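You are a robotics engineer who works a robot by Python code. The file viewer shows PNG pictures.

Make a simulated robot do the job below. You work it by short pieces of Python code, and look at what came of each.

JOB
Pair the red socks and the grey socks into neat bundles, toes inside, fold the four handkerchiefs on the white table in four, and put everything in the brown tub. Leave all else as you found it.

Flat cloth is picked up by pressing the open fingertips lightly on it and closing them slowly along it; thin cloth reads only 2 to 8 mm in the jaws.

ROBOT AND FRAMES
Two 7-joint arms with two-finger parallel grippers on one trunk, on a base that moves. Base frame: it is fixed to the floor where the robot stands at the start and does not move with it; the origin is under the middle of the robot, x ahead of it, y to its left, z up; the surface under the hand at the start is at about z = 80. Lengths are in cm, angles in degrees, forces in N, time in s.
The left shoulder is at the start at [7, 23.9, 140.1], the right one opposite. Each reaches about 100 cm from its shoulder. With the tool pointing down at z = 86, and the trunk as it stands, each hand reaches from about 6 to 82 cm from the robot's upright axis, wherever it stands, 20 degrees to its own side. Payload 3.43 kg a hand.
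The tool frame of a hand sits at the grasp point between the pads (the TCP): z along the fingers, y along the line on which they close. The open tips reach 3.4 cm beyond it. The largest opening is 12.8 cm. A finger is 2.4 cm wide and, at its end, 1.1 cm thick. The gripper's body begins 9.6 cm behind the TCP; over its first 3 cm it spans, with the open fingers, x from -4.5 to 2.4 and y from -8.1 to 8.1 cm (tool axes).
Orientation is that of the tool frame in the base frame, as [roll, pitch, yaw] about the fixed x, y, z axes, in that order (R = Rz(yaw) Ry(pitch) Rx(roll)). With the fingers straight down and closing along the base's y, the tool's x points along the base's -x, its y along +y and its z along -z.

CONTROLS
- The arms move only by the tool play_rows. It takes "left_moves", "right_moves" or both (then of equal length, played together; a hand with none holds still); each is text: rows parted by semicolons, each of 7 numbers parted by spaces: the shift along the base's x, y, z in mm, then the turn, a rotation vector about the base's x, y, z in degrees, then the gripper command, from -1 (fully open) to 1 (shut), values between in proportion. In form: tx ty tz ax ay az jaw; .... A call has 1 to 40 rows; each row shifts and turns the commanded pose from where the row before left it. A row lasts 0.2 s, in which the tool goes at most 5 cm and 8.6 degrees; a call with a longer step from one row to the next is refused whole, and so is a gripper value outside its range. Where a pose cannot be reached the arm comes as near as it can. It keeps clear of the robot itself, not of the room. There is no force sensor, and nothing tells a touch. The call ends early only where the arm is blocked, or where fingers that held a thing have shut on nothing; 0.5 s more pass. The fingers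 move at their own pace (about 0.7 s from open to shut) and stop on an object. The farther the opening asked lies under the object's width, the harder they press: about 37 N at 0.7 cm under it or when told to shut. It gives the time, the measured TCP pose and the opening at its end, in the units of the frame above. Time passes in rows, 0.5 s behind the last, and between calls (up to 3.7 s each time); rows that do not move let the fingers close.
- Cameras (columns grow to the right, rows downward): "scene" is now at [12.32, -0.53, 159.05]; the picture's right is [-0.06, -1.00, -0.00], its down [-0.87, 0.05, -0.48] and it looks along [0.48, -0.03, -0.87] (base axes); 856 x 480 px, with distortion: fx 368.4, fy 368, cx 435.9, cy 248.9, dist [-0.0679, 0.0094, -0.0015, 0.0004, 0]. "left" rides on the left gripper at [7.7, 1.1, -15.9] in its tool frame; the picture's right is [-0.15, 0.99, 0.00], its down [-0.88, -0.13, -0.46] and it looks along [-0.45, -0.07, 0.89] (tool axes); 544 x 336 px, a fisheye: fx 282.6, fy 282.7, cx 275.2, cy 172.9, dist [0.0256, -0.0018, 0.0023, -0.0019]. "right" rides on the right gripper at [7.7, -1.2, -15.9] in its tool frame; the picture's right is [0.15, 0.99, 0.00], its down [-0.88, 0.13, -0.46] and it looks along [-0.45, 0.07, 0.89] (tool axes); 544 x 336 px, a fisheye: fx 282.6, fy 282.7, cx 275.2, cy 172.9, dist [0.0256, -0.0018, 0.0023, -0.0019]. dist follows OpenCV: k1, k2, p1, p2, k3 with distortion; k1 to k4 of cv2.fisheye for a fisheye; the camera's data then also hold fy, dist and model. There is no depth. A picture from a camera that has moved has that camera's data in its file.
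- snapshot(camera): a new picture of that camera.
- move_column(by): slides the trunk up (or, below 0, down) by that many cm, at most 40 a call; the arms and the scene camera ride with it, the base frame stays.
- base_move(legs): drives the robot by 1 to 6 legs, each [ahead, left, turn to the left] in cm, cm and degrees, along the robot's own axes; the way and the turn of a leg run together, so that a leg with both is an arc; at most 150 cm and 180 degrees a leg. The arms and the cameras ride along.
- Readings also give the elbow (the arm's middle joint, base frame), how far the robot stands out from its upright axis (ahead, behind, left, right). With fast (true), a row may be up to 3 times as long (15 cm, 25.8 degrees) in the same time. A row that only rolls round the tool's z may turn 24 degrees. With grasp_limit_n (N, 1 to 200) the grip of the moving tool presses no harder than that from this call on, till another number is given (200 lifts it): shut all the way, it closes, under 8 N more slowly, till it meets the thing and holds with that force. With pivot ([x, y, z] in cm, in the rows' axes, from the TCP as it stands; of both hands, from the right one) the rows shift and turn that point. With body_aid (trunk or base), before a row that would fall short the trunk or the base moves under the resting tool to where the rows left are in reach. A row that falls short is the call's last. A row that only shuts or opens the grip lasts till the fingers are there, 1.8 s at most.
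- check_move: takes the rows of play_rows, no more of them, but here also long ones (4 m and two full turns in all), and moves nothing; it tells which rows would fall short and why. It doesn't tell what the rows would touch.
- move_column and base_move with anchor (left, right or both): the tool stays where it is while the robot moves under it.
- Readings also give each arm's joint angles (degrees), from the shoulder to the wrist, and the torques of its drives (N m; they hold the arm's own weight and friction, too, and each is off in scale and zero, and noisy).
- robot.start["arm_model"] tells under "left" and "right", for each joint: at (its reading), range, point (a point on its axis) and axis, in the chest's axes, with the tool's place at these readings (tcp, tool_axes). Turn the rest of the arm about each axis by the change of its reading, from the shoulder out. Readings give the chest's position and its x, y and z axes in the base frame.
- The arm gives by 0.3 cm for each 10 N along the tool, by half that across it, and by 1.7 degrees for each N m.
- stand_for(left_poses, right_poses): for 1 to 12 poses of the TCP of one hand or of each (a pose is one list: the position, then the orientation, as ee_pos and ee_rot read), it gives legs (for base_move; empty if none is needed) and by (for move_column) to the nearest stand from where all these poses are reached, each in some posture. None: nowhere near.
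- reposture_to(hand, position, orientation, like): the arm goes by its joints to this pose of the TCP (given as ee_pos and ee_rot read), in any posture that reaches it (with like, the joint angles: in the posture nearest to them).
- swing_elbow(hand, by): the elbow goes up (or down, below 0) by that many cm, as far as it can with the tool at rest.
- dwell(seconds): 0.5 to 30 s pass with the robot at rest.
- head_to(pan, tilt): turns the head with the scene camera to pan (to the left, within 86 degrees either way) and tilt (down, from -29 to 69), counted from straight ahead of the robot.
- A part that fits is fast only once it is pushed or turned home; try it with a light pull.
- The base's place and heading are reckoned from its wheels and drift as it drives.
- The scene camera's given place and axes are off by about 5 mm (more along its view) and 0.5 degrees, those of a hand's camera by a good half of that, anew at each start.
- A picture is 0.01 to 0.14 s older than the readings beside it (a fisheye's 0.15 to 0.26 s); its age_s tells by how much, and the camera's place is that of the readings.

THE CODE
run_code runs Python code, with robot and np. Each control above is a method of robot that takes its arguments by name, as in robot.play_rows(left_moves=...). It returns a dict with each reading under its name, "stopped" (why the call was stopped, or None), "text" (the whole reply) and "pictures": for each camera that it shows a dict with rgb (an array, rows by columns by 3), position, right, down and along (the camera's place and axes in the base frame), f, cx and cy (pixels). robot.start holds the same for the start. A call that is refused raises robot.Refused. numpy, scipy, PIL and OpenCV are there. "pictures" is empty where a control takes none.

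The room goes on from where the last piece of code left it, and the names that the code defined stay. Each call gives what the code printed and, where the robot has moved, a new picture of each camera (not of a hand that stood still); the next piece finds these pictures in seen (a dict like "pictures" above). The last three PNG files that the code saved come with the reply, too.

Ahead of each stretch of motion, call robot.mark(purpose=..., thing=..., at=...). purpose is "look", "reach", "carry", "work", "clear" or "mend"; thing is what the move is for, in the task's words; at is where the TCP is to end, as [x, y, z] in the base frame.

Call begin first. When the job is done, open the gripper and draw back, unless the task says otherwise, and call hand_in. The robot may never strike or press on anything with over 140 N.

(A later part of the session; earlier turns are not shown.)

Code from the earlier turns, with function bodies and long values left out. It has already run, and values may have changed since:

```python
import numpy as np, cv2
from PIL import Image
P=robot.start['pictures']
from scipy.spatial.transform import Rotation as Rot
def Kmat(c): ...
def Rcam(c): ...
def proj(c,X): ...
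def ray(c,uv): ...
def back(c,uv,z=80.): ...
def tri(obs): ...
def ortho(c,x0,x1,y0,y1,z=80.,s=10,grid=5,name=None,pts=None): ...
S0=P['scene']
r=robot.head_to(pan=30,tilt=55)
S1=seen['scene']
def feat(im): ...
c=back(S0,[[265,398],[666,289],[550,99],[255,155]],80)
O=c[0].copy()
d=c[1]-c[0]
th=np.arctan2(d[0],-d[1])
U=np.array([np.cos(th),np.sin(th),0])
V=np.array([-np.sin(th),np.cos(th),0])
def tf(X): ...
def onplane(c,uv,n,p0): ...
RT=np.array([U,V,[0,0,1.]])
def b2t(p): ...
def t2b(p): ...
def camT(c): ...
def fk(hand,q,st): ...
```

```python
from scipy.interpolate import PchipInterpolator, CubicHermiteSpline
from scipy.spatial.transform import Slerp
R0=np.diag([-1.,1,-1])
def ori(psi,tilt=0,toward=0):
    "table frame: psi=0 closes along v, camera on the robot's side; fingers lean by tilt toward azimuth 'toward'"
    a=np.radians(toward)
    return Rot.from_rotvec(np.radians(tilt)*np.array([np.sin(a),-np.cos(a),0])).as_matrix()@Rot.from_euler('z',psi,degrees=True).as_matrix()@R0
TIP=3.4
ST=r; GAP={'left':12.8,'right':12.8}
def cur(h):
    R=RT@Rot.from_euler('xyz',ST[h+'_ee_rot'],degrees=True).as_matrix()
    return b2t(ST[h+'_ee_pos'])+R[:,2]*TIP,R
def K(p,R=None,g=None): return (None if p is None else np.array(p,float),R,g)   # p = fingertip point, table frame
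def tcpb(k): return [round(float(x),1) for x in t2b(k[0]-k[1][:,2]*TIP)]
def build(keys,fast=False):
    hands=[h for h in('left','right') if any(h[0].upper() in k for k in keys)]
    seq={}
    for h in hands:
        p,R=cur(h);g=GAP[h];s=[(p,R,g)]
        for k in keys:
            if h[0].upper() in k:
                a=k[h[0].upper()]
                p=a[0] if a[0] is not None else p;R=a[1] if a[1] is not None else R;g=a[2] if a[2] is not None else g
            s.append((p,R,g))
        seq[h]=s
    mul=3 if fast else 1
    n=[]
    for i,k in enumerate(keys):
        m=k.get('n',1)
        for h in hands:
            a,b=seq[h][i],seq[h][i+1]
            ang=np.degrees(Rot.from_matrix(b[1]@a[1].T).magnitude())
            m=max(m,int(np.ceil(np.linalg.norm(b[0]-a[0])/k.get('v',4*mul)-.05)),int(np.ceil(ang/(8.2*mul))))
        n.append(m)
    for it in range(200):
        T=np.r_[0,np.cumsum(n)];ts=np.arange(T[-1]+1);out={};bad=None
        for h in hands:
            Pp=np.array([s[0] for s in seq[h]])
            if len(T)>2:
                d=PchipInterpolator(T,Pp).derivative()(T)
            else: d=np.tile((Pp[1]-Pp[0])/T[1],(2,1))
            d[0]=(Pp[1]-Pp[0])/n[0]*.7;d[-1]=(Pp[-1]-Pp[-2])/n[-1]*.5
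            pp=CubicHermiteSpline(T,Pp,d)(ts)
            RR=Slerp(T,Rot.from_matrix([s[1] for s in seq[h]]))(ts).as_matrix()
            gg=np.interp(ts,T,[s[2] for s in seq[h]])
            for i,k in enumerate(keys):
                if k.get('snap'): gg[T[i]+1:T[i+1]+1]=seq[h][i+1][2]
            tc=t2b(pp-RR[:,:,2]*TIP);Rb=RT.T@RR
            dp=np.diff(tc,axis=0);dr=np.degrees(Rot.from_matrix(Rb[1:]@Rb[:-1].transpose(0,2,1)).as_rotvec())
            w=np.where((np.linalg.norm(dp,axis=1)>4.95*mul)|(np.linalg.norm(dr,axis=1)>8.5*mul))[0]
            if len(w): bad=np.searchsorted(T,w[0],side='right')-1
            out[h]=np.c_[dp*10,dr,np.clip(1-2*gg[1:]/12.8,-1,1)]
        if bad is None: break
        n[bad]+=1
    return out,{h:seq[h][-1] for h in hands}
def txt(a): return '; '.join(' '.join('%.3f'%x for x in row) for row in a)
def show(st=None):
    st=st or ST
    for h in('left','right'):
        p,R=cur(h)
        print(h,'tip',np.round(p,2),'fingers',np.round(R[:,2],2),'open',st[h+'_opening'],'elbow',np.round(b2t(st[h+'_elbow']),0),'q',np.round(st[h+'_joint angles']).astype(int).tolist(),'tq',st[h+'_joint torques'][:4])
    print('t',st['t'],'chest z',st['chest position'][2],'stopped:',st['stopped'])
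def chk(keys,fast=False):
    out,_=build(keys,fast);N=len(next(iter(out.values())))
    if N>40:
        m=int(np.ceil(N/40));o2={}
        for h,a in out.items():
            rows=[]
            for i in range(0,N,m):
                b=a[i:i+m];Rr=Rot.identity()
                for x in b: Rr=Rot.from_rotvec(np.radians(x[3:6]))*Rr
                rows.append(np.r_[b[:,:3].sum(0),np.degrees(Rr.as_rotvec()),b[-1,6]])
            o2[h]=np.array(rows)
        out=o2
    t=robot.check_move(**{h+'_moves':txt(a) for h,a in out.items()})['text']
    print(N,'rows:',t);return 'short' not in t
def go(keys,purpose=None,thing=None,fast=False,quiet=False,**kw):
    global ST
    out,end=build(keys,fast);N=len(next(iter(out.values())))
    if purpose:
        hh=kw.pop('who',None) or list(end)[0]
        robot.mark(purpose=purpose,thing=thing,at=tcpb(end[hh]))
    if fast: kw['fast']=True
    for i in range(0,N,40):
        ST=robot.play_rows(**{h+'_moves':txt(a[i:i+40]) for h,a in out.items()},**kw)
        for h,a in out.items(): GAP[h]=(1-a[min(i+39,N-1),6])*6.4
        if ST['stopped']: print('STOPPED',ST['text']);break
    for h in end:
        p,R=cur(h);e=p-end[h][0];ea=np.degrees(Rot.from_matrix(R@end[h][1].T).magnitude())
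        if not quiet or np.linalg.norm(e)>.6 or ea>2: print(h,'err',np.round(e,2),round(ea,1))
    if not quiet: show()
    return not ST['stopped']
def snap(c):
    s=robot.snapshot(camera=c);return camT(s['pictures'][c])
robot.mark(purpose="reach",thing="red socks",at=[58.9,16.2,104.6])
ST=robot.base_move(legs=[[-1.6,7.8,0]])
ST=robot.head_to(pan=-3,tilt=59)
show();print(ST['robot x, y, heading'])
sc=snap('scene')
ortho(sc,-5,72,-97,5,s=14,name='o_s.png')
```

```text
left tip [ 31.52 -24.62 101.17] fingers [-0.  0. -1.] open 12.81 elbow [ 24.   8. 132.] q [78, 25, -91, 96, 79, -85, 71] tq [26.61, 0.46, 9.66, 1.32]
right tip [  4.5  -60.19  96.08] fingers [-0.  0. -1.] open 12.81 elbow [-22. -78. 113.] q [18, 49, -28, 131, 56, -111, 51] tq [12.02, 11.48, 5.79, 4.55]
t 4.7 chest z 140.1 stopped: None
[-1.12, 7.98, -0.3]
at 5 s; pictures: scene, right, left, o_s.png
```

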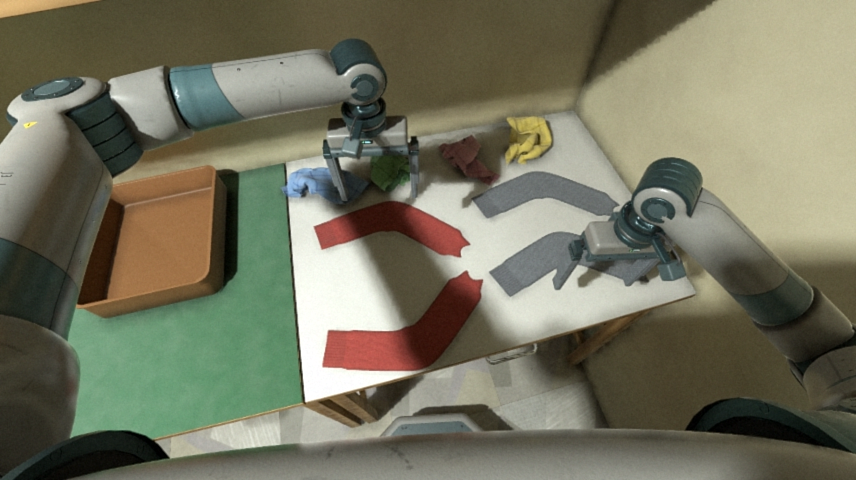

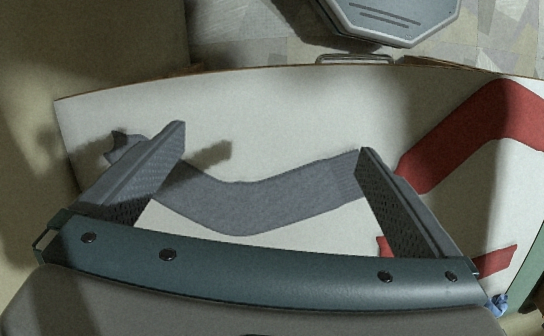

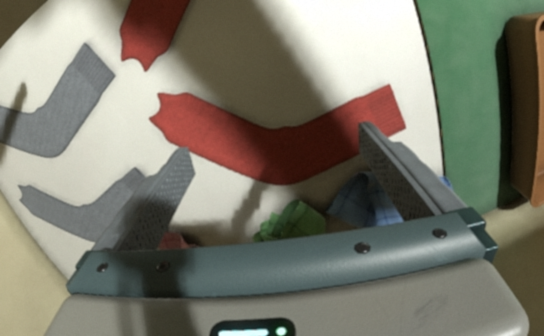

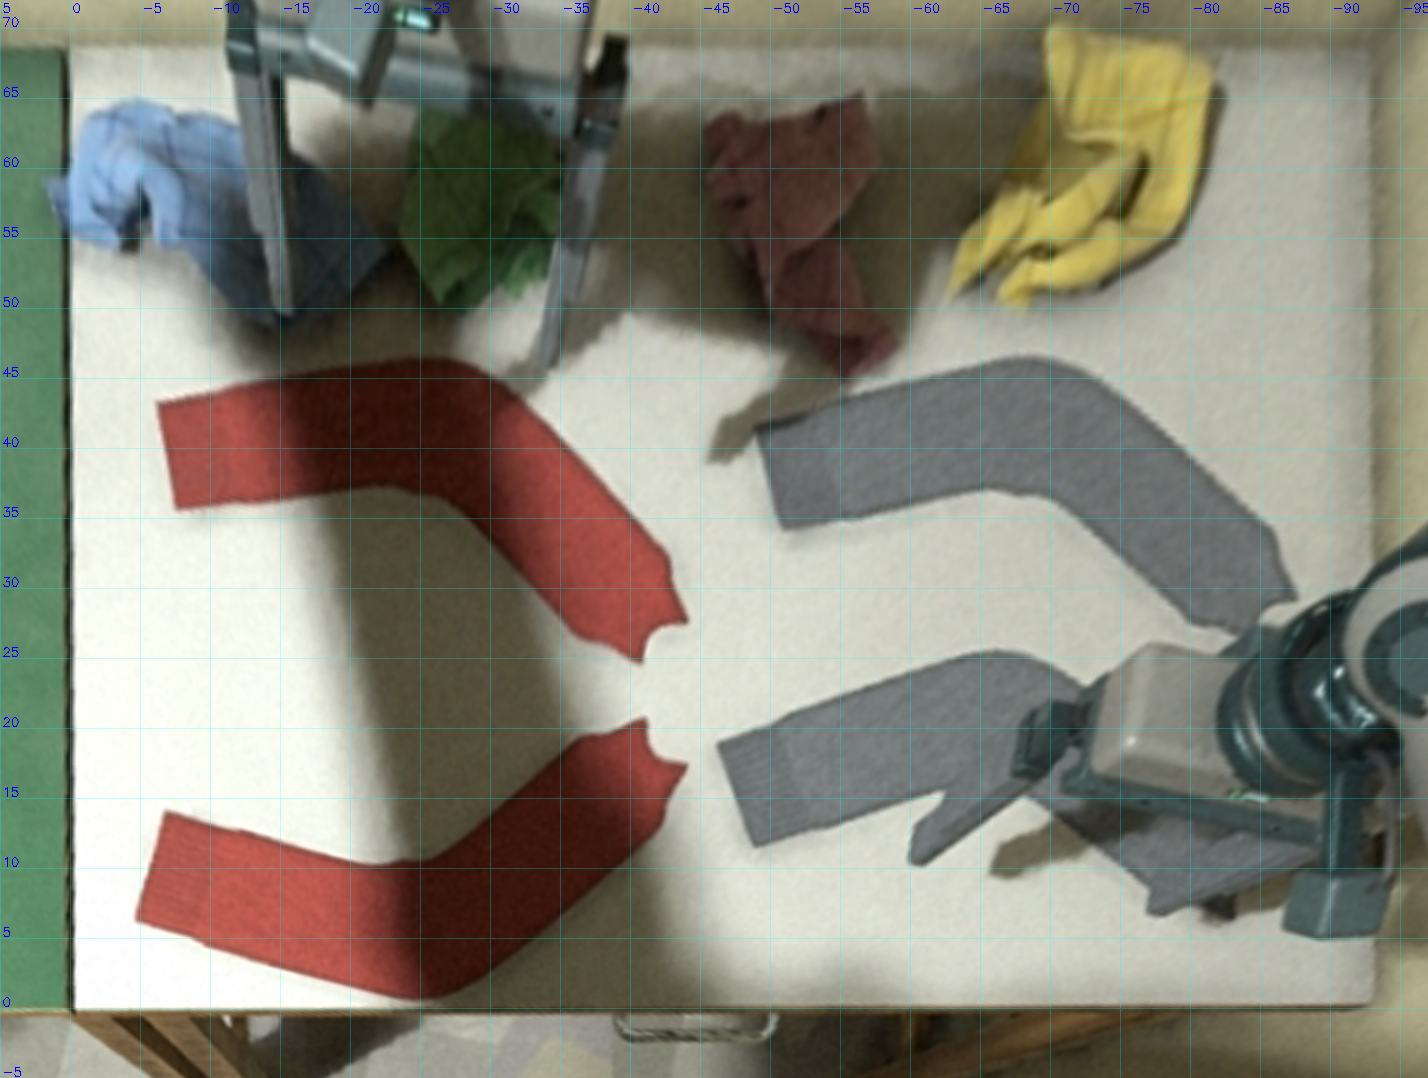

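```python
RL=ori(10.7-90);RR=ori(10.7+90)
keys=[dict(L=K([11.3,-8.2,84],RL,3.6),R=K([17.6,-38.2,84],RR,3.6))]
if chk(keys): go(keys,'reach','near red sock')
```

```text
14 rows: every row is in reach
left err [-0.07  0.09  0.04] 0.3
right err [-0.04  0.11  0.04] 0.2
left tip [11.23 -8.11 84.04] fingers [-0. -0. -1.] open 3.61 elbow [ 16.  23. 125.] q [64, 44, -113, 125, 48, -70, 26] tq [17.4, 3.65, 5.43, 4.15]
right tip [ 17.56 -38.09  84.04] fingers [ 0. -0. -1.] open 3.61 elbow [ -2. -66. 113.] q [46, 25, -77, 102, 50, -91, -40] tq [20.14, 0.27, 6.83, 5.22]
t 8.8 chest z 140.11 stopped: None
at 9 s; pictures: scene, right, left
```

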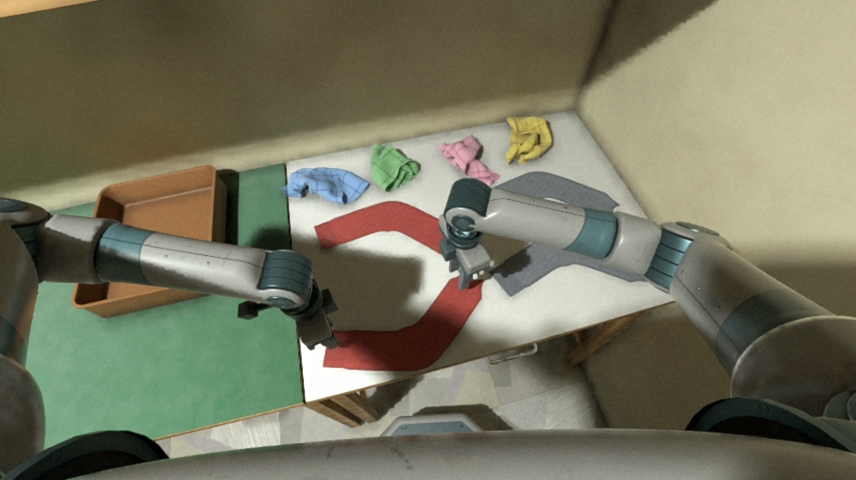

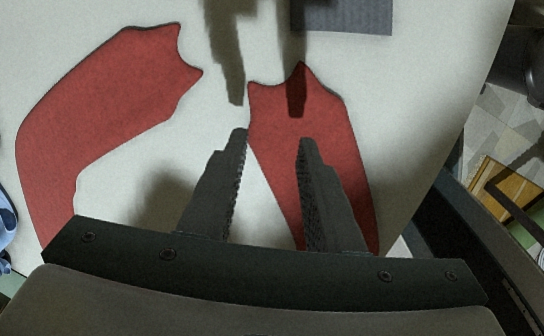

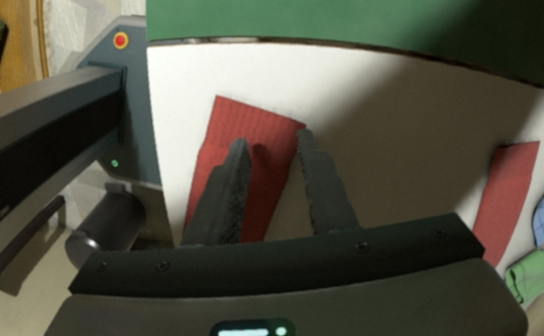

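```python
def S(c): return camT(seen[c])
def feet(h,z=80.2,p=None,R=None,g=None):
    p0,R_=cur(h);p=p0 if p is None else p;R=R_ if R is None else R;g=ST[h+'_opening'] if g is None else g
    return [np.array([p[0],p[1],z])+R[:,1]*s*(g/2+a)+R[:,0]*b for s in(-1,1) for a in(0,1.1) for b in(-1.2,1.2)]
def side(ims,name):
    H=max(i.shape[0] for i in ims)
    Image.fromarray(np.hstack([np.pad(i,((0,H-i.shape[0]),(0,6),(0,0))) for i in ims])).save(name)
def og(c,*a,**k):
    ortho(c,*a,name='/tmp/t.png',**k);return np.array(Image.open('/tmp/t.png'))
def zoom(c,box,f):
    return np.array(Image.fromarray(c['rgb']).crop(box).resize((int((box[2]-box[0])*f),int((box[3]-box[1])*f)),Image.LANCZOS))
side([og(S('left'),2,20,-18,0,z=80.2,s=36,pts=feet('left')),og(S('right'),8,30,-48,-30,z=80.2,s=36,pts=feet('right'))],'a.png')
SH=S('scene')
side([zoom(SH,(275,105,565,215),5)],'b.png')
for z in(87,88,89): print(z,np.round(back(SH,[[212,166],[100,187],[74,305],[208,280]],z),1).tolist())
print(np.round(back(SH,[[222,290],[108,318],[226,195]],80),1))
```

```text
87 [[65.1, 18.0, 87.0], [66.0, 48.6, 87.0], [30.5, 47.3, 87.0], [29.3, 16.9, 87.0]]
88 [[64.0, 17.4, 88.0], [64.9, 47.6, 88.0], [29.9, 46.3, 88.0], [28.7, 16.3, 88.0]]
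89 [[62.8, 16.8, 89.0], [63.7, 46.6, 89.0], [29.2, 45.3, 89.0], [28.0, 15.8, 89.0]]
[[30.2 17.2 80. ]
 [29.5 44.6 80. ]
 [60.3 17.2 80. ]]
at 9 s; pictures: t.png, a.png, b.png
```

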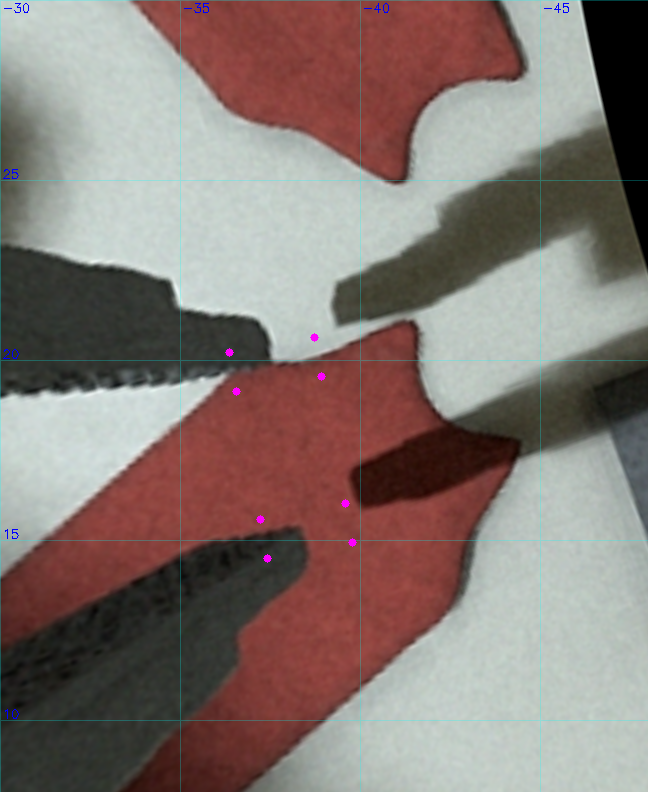

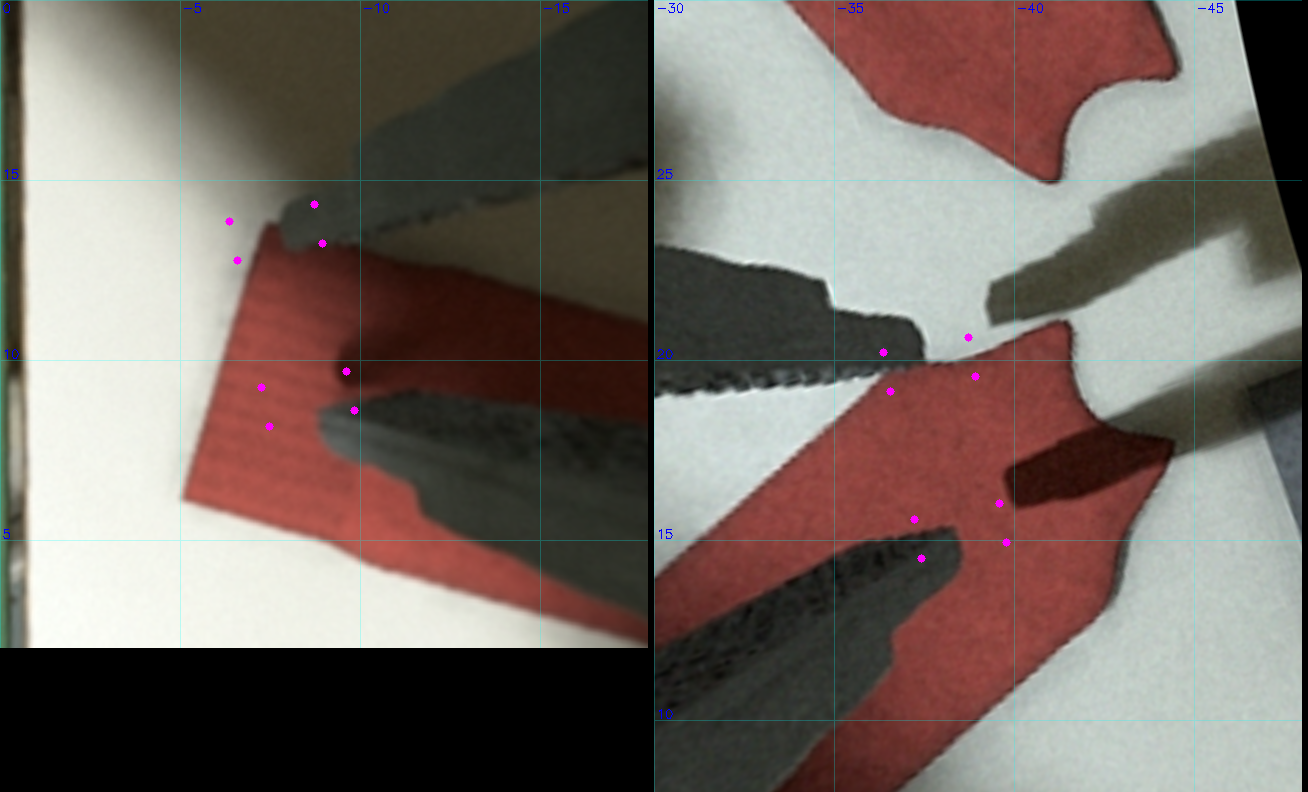

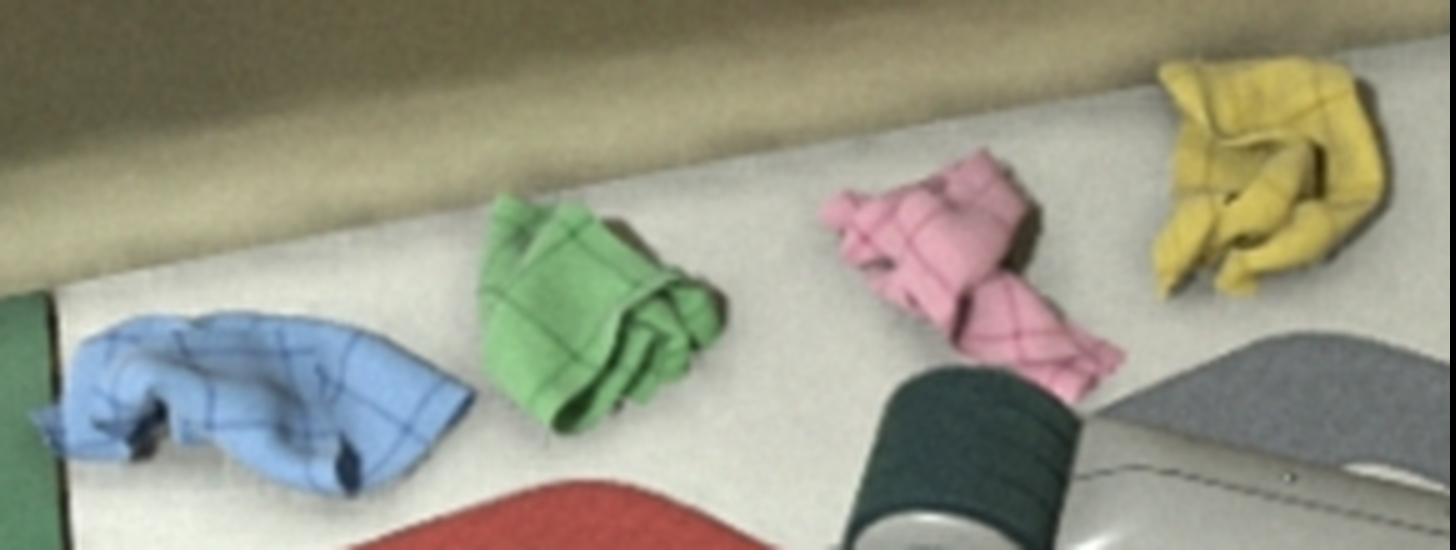

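```python
def og(c,*a,**k):
    import io
    b=io.BytesIO();b.name='x.png'
    ortho(c,*a,name=b,**k);b.seek(0);return np.array(Image.open(b))
go([dict(L=K([11.1,-9.1,81.2]),R=K([17.6,-38.4,81.2]),v=1.5),dict(L=K([11.1,-9.1,80.0]),R=K([17.6,-38.4,80.0]),n=3)],'reach','near red sock')
```

```text
left err [-0.05 -0.03  0.25] 0.0
right err [-0.03 -0.07  0.24] 0.0
left tip [11.05 -9.13 80.25] fingers [-0. -0. -1.] open 3.61 elbow [ 16.  21. 122.] q [61, 41, -115, 120, 46, -67, 26] tq [15.72, 3.85, 4.72, 3.55]
right tip [ 17.57 -38.47  80.24] fingers [ 0. -0. -1.] open 3.61 elbow [ -3. -66. 112.] q [44, 24, -78, 98, 48, -87, -42] tq [17.98, -0.79, 5.59, 4.32]
t 10.1 chest z 140.04 stopped: None
at 10 s; pictures: scene, right, left
```

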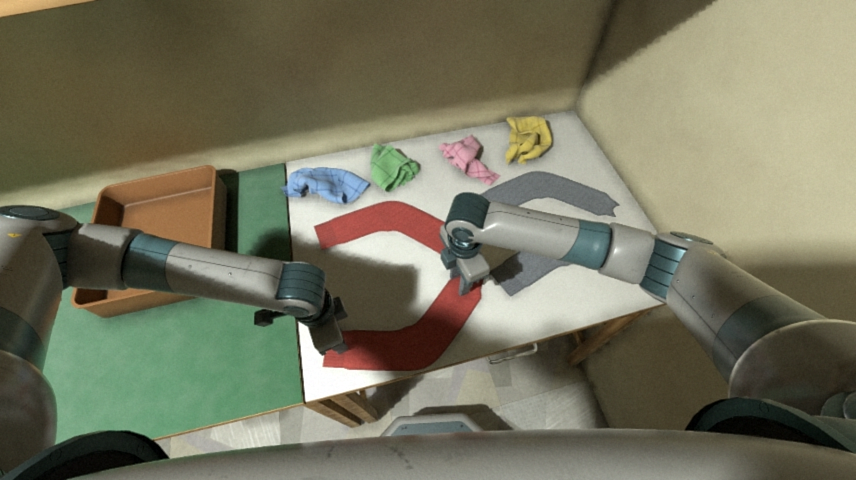

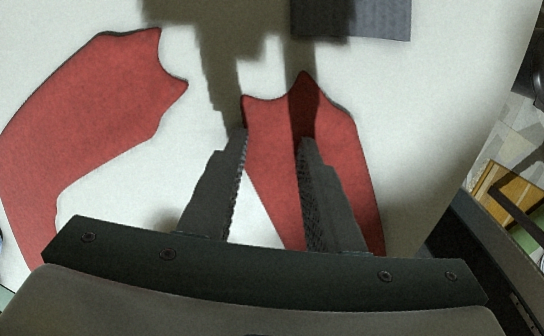

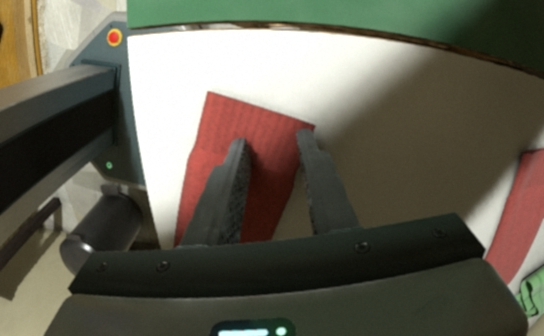

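```python
go([dict(L=K([11.05,-9.13,80.12],g=3.0),R=K([17.57,-38.47,80.12],g=3.0)),dict(L=K(None,g=0),R=K(None,g=0),n=5),dict(n=1)],'reach','near red sock')
side([zoom(S('left'),(170,60,380,260),3.3),zoom(S('right'),(170,60,380,260),3.3)],'a.png')
```

```text
left err [ 0.01 -0.04  0.1 ] 0.3
right err [-0.01  0.03  0.1 ] 0.2
left tip [11.06 -9.17 80.22] fingers [-0. -0. -1.] open 0.35 elbow [ 16.  21. 122.] q [61, 41, -115, 120, 46, -67, 25] tq [15.86, 3.47, 4.29, 1.92]
right tip [ 17.56 -38.44  80.22] fingers [ 0.  0. -1.] open 0.35 elbow [ -2. -66. 112.] q [44, 24, -78, 97, 48, -87, -42] tq [17.17, 0.92, 5.06, 3.88]
t 12.8 chest z 140.03 stopped: None
at 13 s; pictures: scene, right, left, a.png
```

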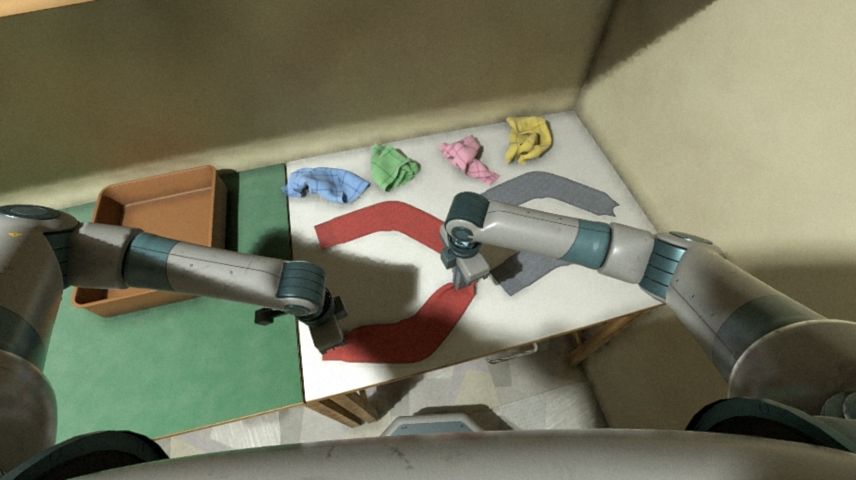

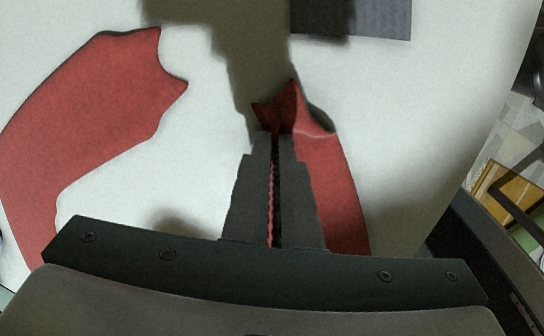

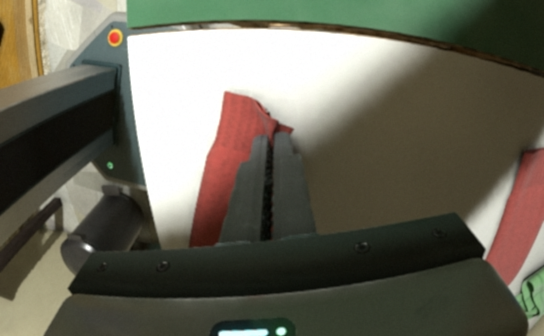

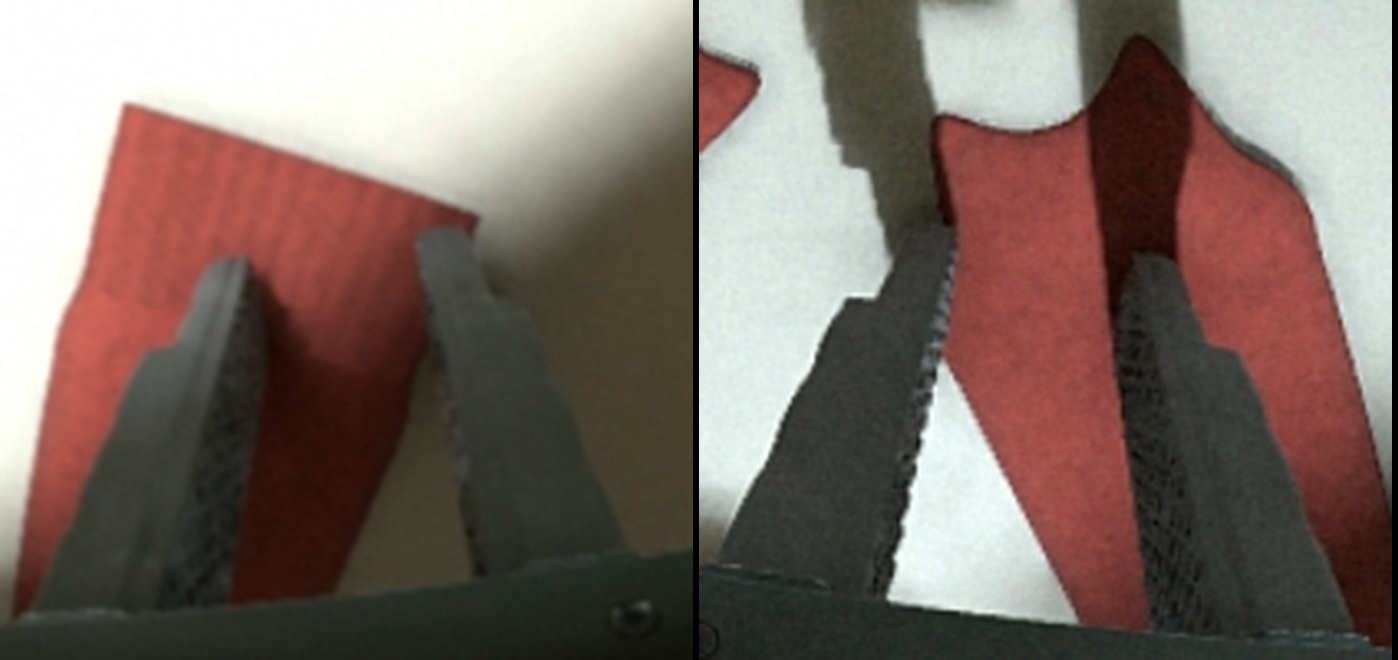

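```python
def fit(A,B,mirror=False):
    A=np.array(A,float);B=np.array(B,float);a=A.mean(0);b=B.mean(0)
    u_,s_,vt=np.linalg.svd((B-b).T@(A-a));D=np.eye(2)
    if (np.linalg.det(u_@vt)<0)!=mirror: D[1,1]=-1
    M=u_@D@vt;f=lambda p:(np.array(p,float)-a)@M.T+b
    print('fit residual',np.round(f(A)-B,1).tolist());return f
fm=fit([[14.1,-6.5],[6.3,-4.5],[20.7,-41],[17.4,-44]],[[35.6,-7.4],[43.3,-6.1],[24.6,-40.8],[27.5,-44.1]],True)
tl=fm([9.3,-9.2]);tr=fm([15.8,-38.7]);ch=(tr-tl)/np.linalg.norm(tr-tl);nn=np.array([-ch[1],ch[0]]);a=np.degrees(np.arctan2(nn[1],nn[0]))
hang=(np.array([46.5,-27])-tl)@nn
print(tl,tr,nn,a,hang,np.linalg.norm(tr-tl))
def P3(p,z): return [p[0],p[1],z]
keys=[dict(L=K([12,-9.1,85]),R=K([18,-38.4,85]),v=2),
      dict(L=K([22,-9.5,94]),R=K([24,-39.3,94]),v=3),
      dict(L=K(P3(tl+nn*hang,95),ori(a-90)),R=K(P3(tr+nn*hang,95),ori(a+90)),v=3)]
if chk(keys): go(keys,'carry','near red sock')
```

```text
fit residual [[-0.2, 0.1], [0.1, -0.2], [0.0, 0.1], [0.0, -0.0]]
[ 39.85569684 -10.56772658] [ 29.77506941 -39.04369804] [ 0.94267527 -0.33371146] -19.494201827029034 11.747058289500306 30.20761493398643
18 rows: every row is in reach
left err [ 0.08  0.07 -0.4 ] 0.4
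right err [ 0.04  0.03 -0.34] 0.4
left tip [ 51.01 -14.41  94.6 ] fingers [ 0. -0. -1.] open 0.32 elbow [ 24.   5. 132.] q [79, 20, -100, 50, 91, -72, -67] tq [30.43, 0.44, 5.8, -0.65]
right tip [ 40.89 -42.93  94.66] fingers [ 0.  0. -1.] open 0.32 elbow [ 10. -58. 122.] q [64, 10, -65, 58, 58, -92, -40] tq [29.26, -2.53, 6.2, 3.66]
t 17.1 chest z 140.04 stopped: None
at 17 s; pictures: scene, right, left
```

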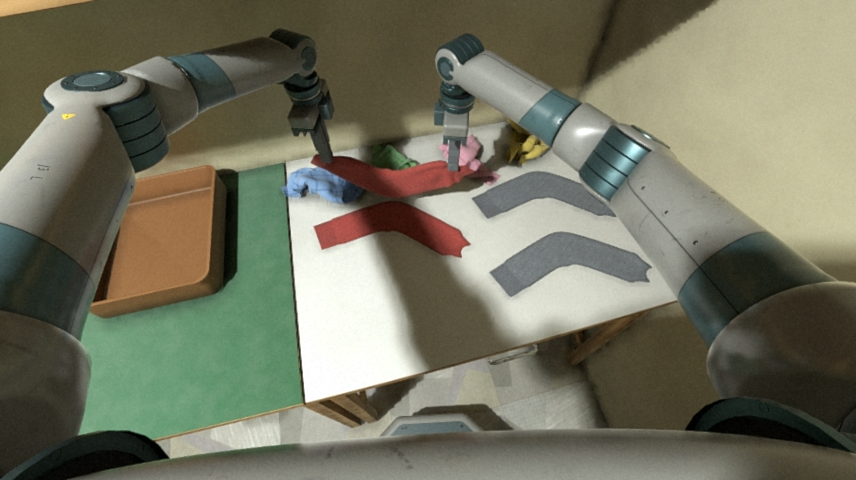

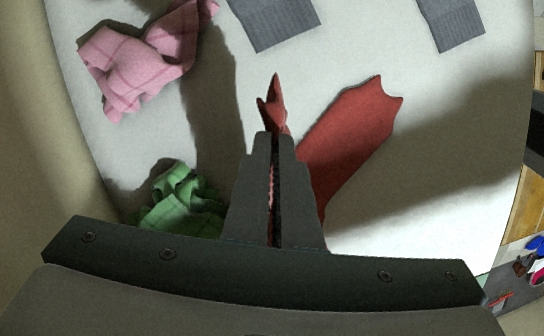

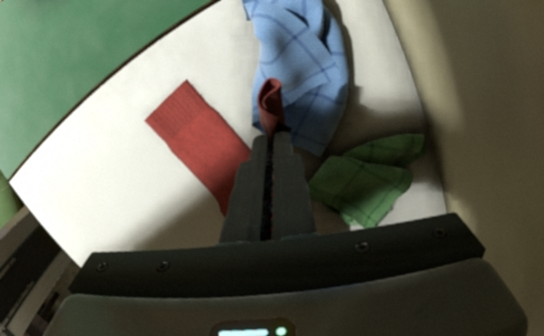

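```python
sc=S('scene')
side([zoom(sc,(290,120,510,270),6)],'a.png')
n3=np.array([nn[0],nn[1],0]);p0=cur('left')[0]
print(np.round(onplane(sc,[[393,198],[393,171],[312,161],[476,170]],n3,p0),1))
HK={'left':S('left'),'right':S('right'),'scene':sc}
side([zoom(S('left'),(170,0,440,240),2.6),zoom(S('right'),(60,0,330,240),2.6)],'b.png')
```

```text
[[ 46.1 -28.1  81. ]
 [ 45.8 -29.1  91.7]
 [ 52.4 -10.4  93.6]
 [ 39.1 -48.   93.8]]
at 17 s; pictures: a.png, b.png
```

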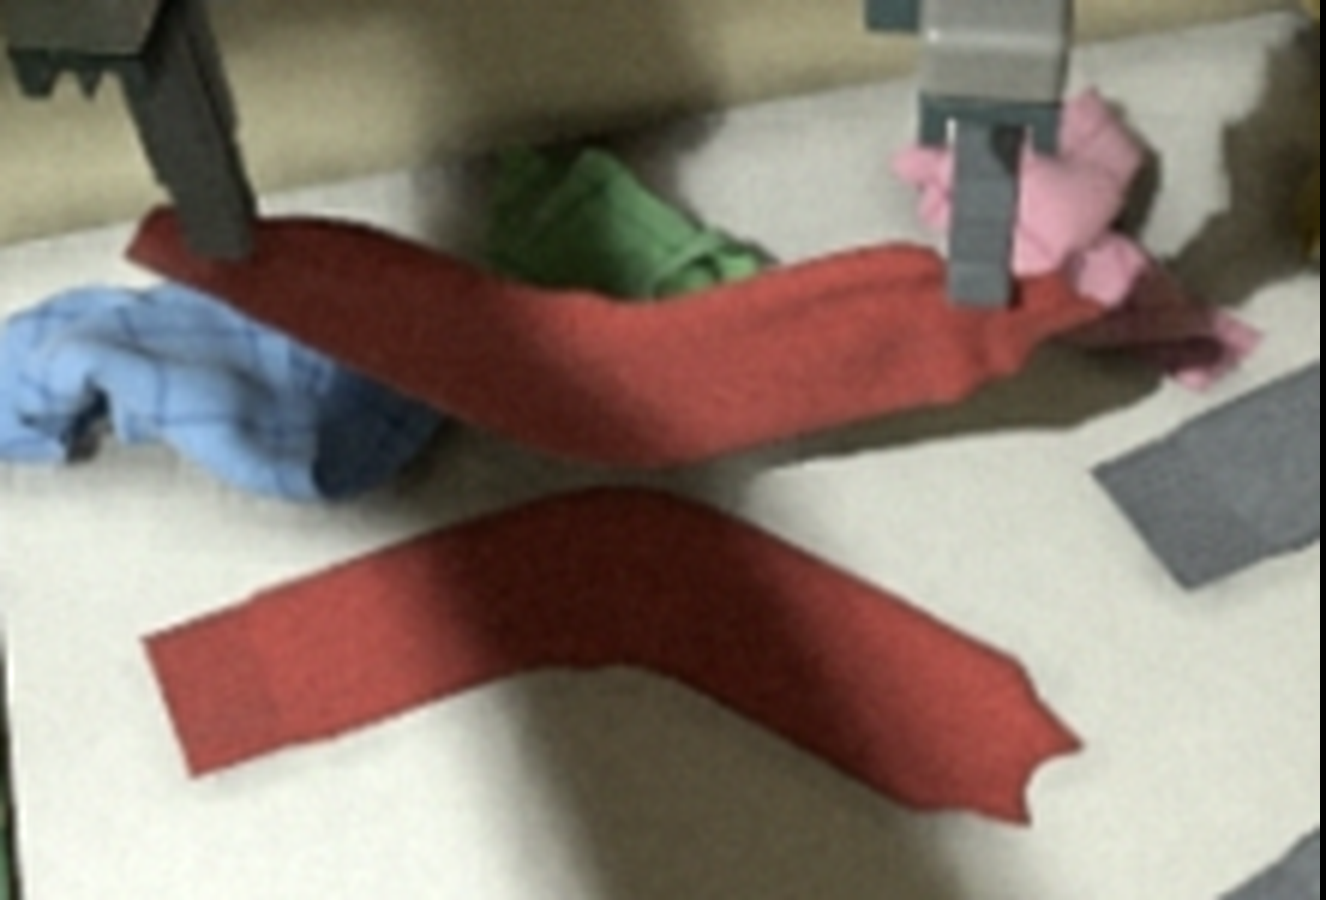

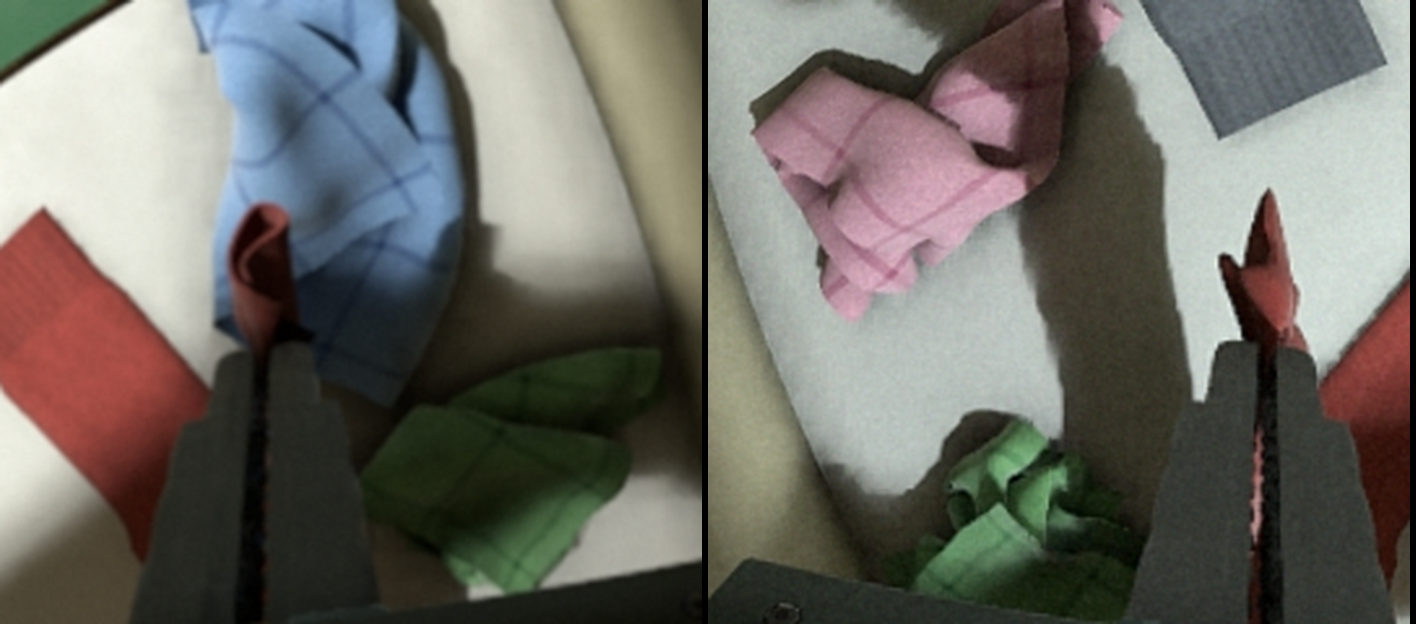

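```python
def lay(s,z,t):
    return dict(L=K(P3(tl+nn*(hang-s),z),ori(a-90,t,a)),R=K(P3(tr+nn*(hang-s),z),ori(a+90,t,a)),v=1.8)
keys=[lay(.8,92.6,4),lay(4.5,89.6,14),lay(8.5,85.8,25),lay(11,83,33),lay(12,81.8,35)]
if chk(keys): go(keys,'carry','near red sock')
side([og(snap('scene'),15,55,-52,2,s=22)],'a.png')
```

```text
13 rows: every row is in reach
left err [-0.06 -0.03  0.03] 0.4
right err [-0.05 -0.04  0.07] 0.2
left tip [ 39.56 -10.51  81.83] fingers [ 0.54 -0.19 -0.82] open 0.32 elbow [ 16.  22. 122.] q [60, 43, -104, 97, 19, -48, -8] tq [21.25, 5.75, 7.31, 2.82]
right tip [ 29.49 -39.    81.87] fingers [ 0.54 -0.19 -0.82] open 0.32 elbow [ -3. -62. 109.] q [41, 20, -82, 96, 9, -82, -4] tq [19.15, -1.14, 6.01, 5.83]
t 21.0 chest z 140.01 stopped: None
at 21 s; pictures: scene, right, left, a.png
```

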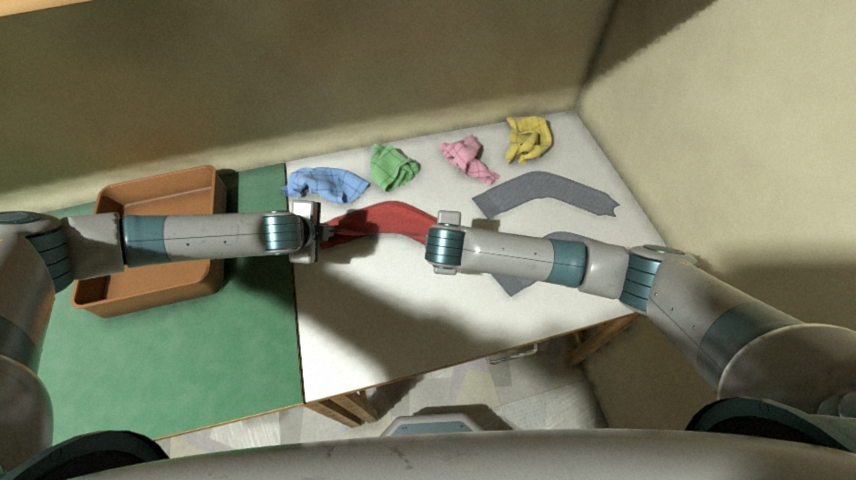

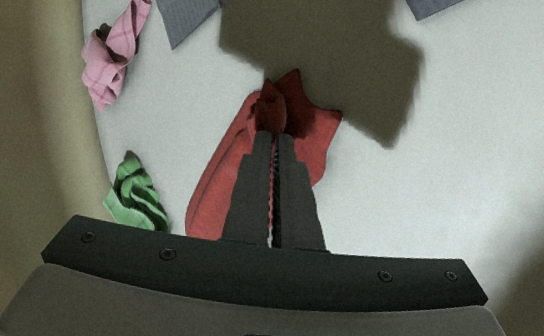

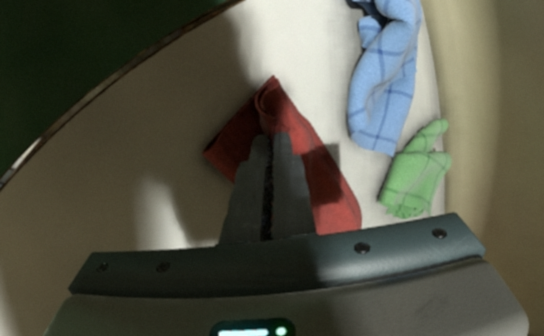

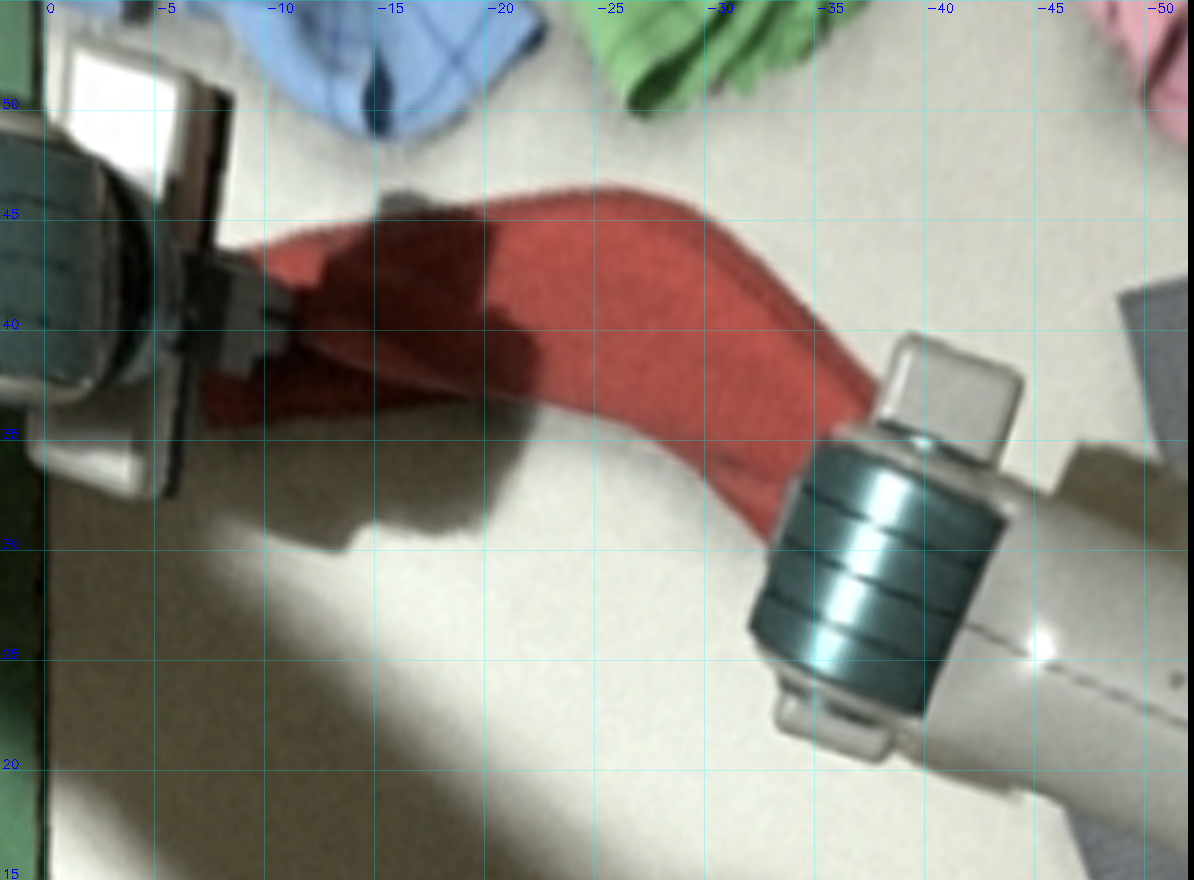

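```python
pl,Rl=cur('left');pr,Rr=cur('right')
keys=[dict(L=K(pl+[0,0,.3],g=2.4),R=K(pr+[0,0,.3],g=2.4),n=2),
      dict(L=K(pl-n3*3.5+[0,0,1.2]),R=K(pr-n3*3.5+[0,0,1.2]),v=1.5),
      dict(L=K([35,-3,90],ori(-90),5),R=K([24,-45,90],ori(a+90),5),v=3)]
go(keys,'clear','red socks')
side([og(snap('scene'),15,55,-52,2,s=22)],'a.png')
```

```text
left err [-0.01  0.02  0.03] 0.3
right err [-0.    0.02  0.03] 0.1
left tip [34.99 -2.98 90.03] fingers [ 0.    0.01 -1.  ] open 5.01 elbow [ 18.  23. 131.] q [76, 46, -104, 94, 77, -67, -26] tq [23.25, 2.67, 7.97, -0.02]
right tip [ 24.   -44.98  90.03] fingers [ 0.  0. -1.] open 5.04 elbow [ -0. -69. 116.] q [51, 28, -68, 97, 56, -95, -21] tq [22.13, 1.27, 7.57, 4.04]
t 24.4 chest z 140.02 stopped: None
at 24 s; pictures: scene, right, left, a.png
```

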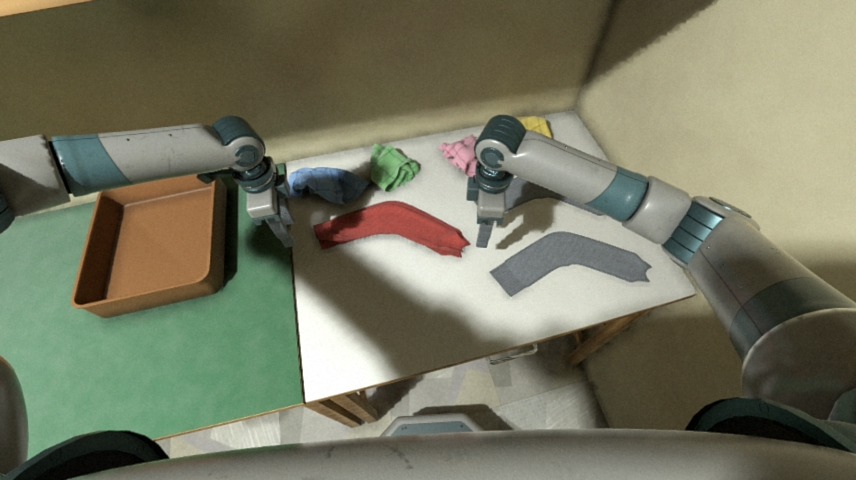

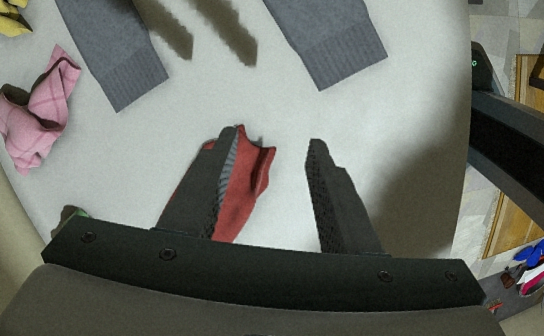

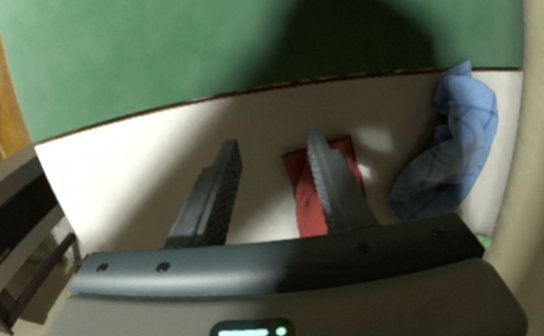

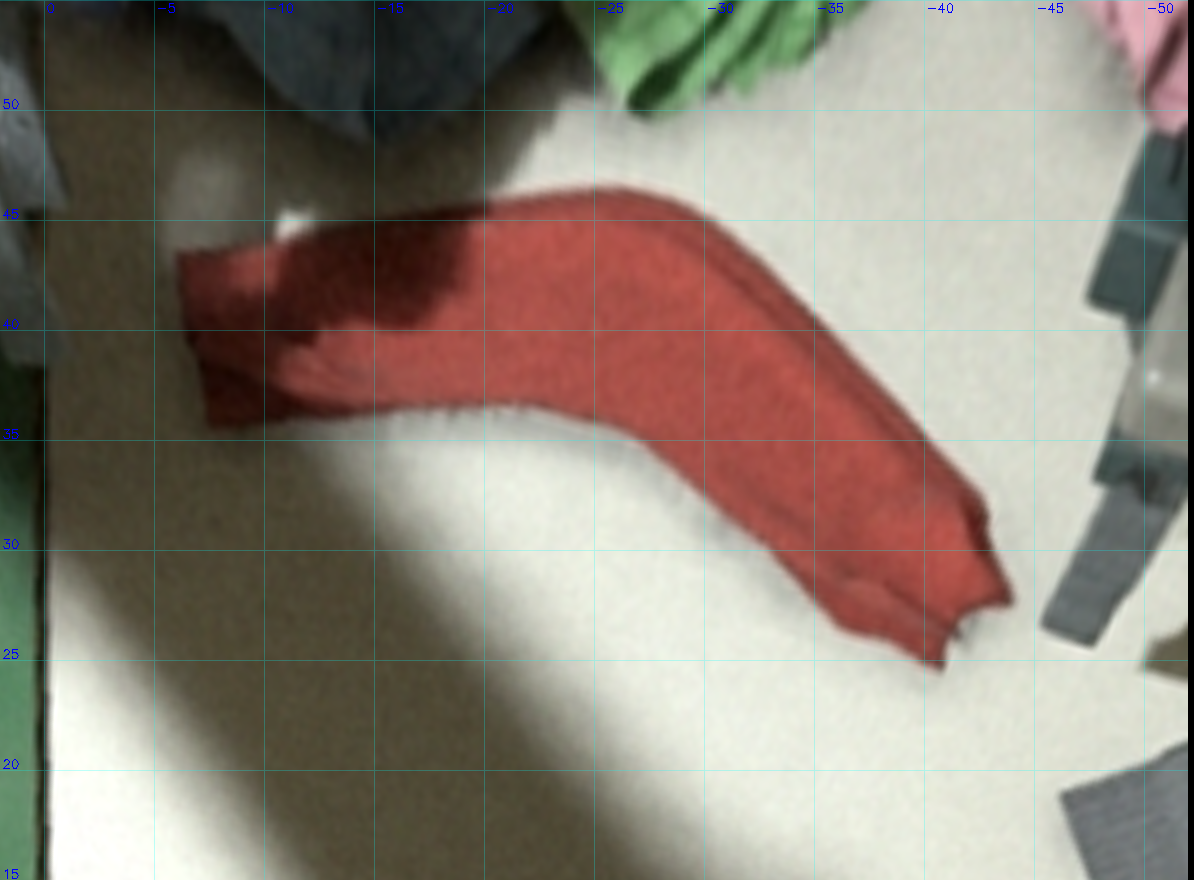

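```python
def az(d): return np.degrees(np.arctan2(d[1],d[0]))
def unit(a): return np.array([np.cos(np.radians(a)),np.sin(np.radians(a))])
toe=np.array([26.35,-42.8]);fa=44.;fd=unit(fa)
def Ft(s,z,t=0,g=None): return K(P3(toe+fd*s,z),ori(fa+90,t,fa),g)
keys=[dict(R=Ft(2.25,82.5,4,4.5),v=3),dict(R=Ft(2.25,80.05,4),n=3),
      dict(R=Ft(2.5,80.05,4,4.0)),dict(R=Ft(4.2,80.1,9,0.6),n=6),dict(R=Ft(4.2,80.1,9,0),n=1)]
if chk(keys): go(keys,'reach','toes of the red socks')
side([zoom(snap('right'),(170,40,380,240),4)],'a.png')
```

```text
19 rows: every row is in reach
right err [ 0.02 -0.08  0.19] 0.2
left tip [34.98 -2.99 89.99] fingers [ 0.    0.01 -1.  ] open 5.01 elbow [ 18.  23. 131.] q [76, 46, -104, 94, 77, -67, -26] tq [23.64, 2.89, 7.43, 0.83]
right tip [ 29.39 -39.96  80.29] fingers [ 0.11  0.11 -0.99] open 0.64 elbow [  1. -65. 115.] q [52, 22, -80, 81, 55, -70, -87] tq [20.4, -0.7, 5.6, 3.26]
t 33.4 chest z 140.02 stopped: None
at 33 s; pictures: scene, right, a.png
```

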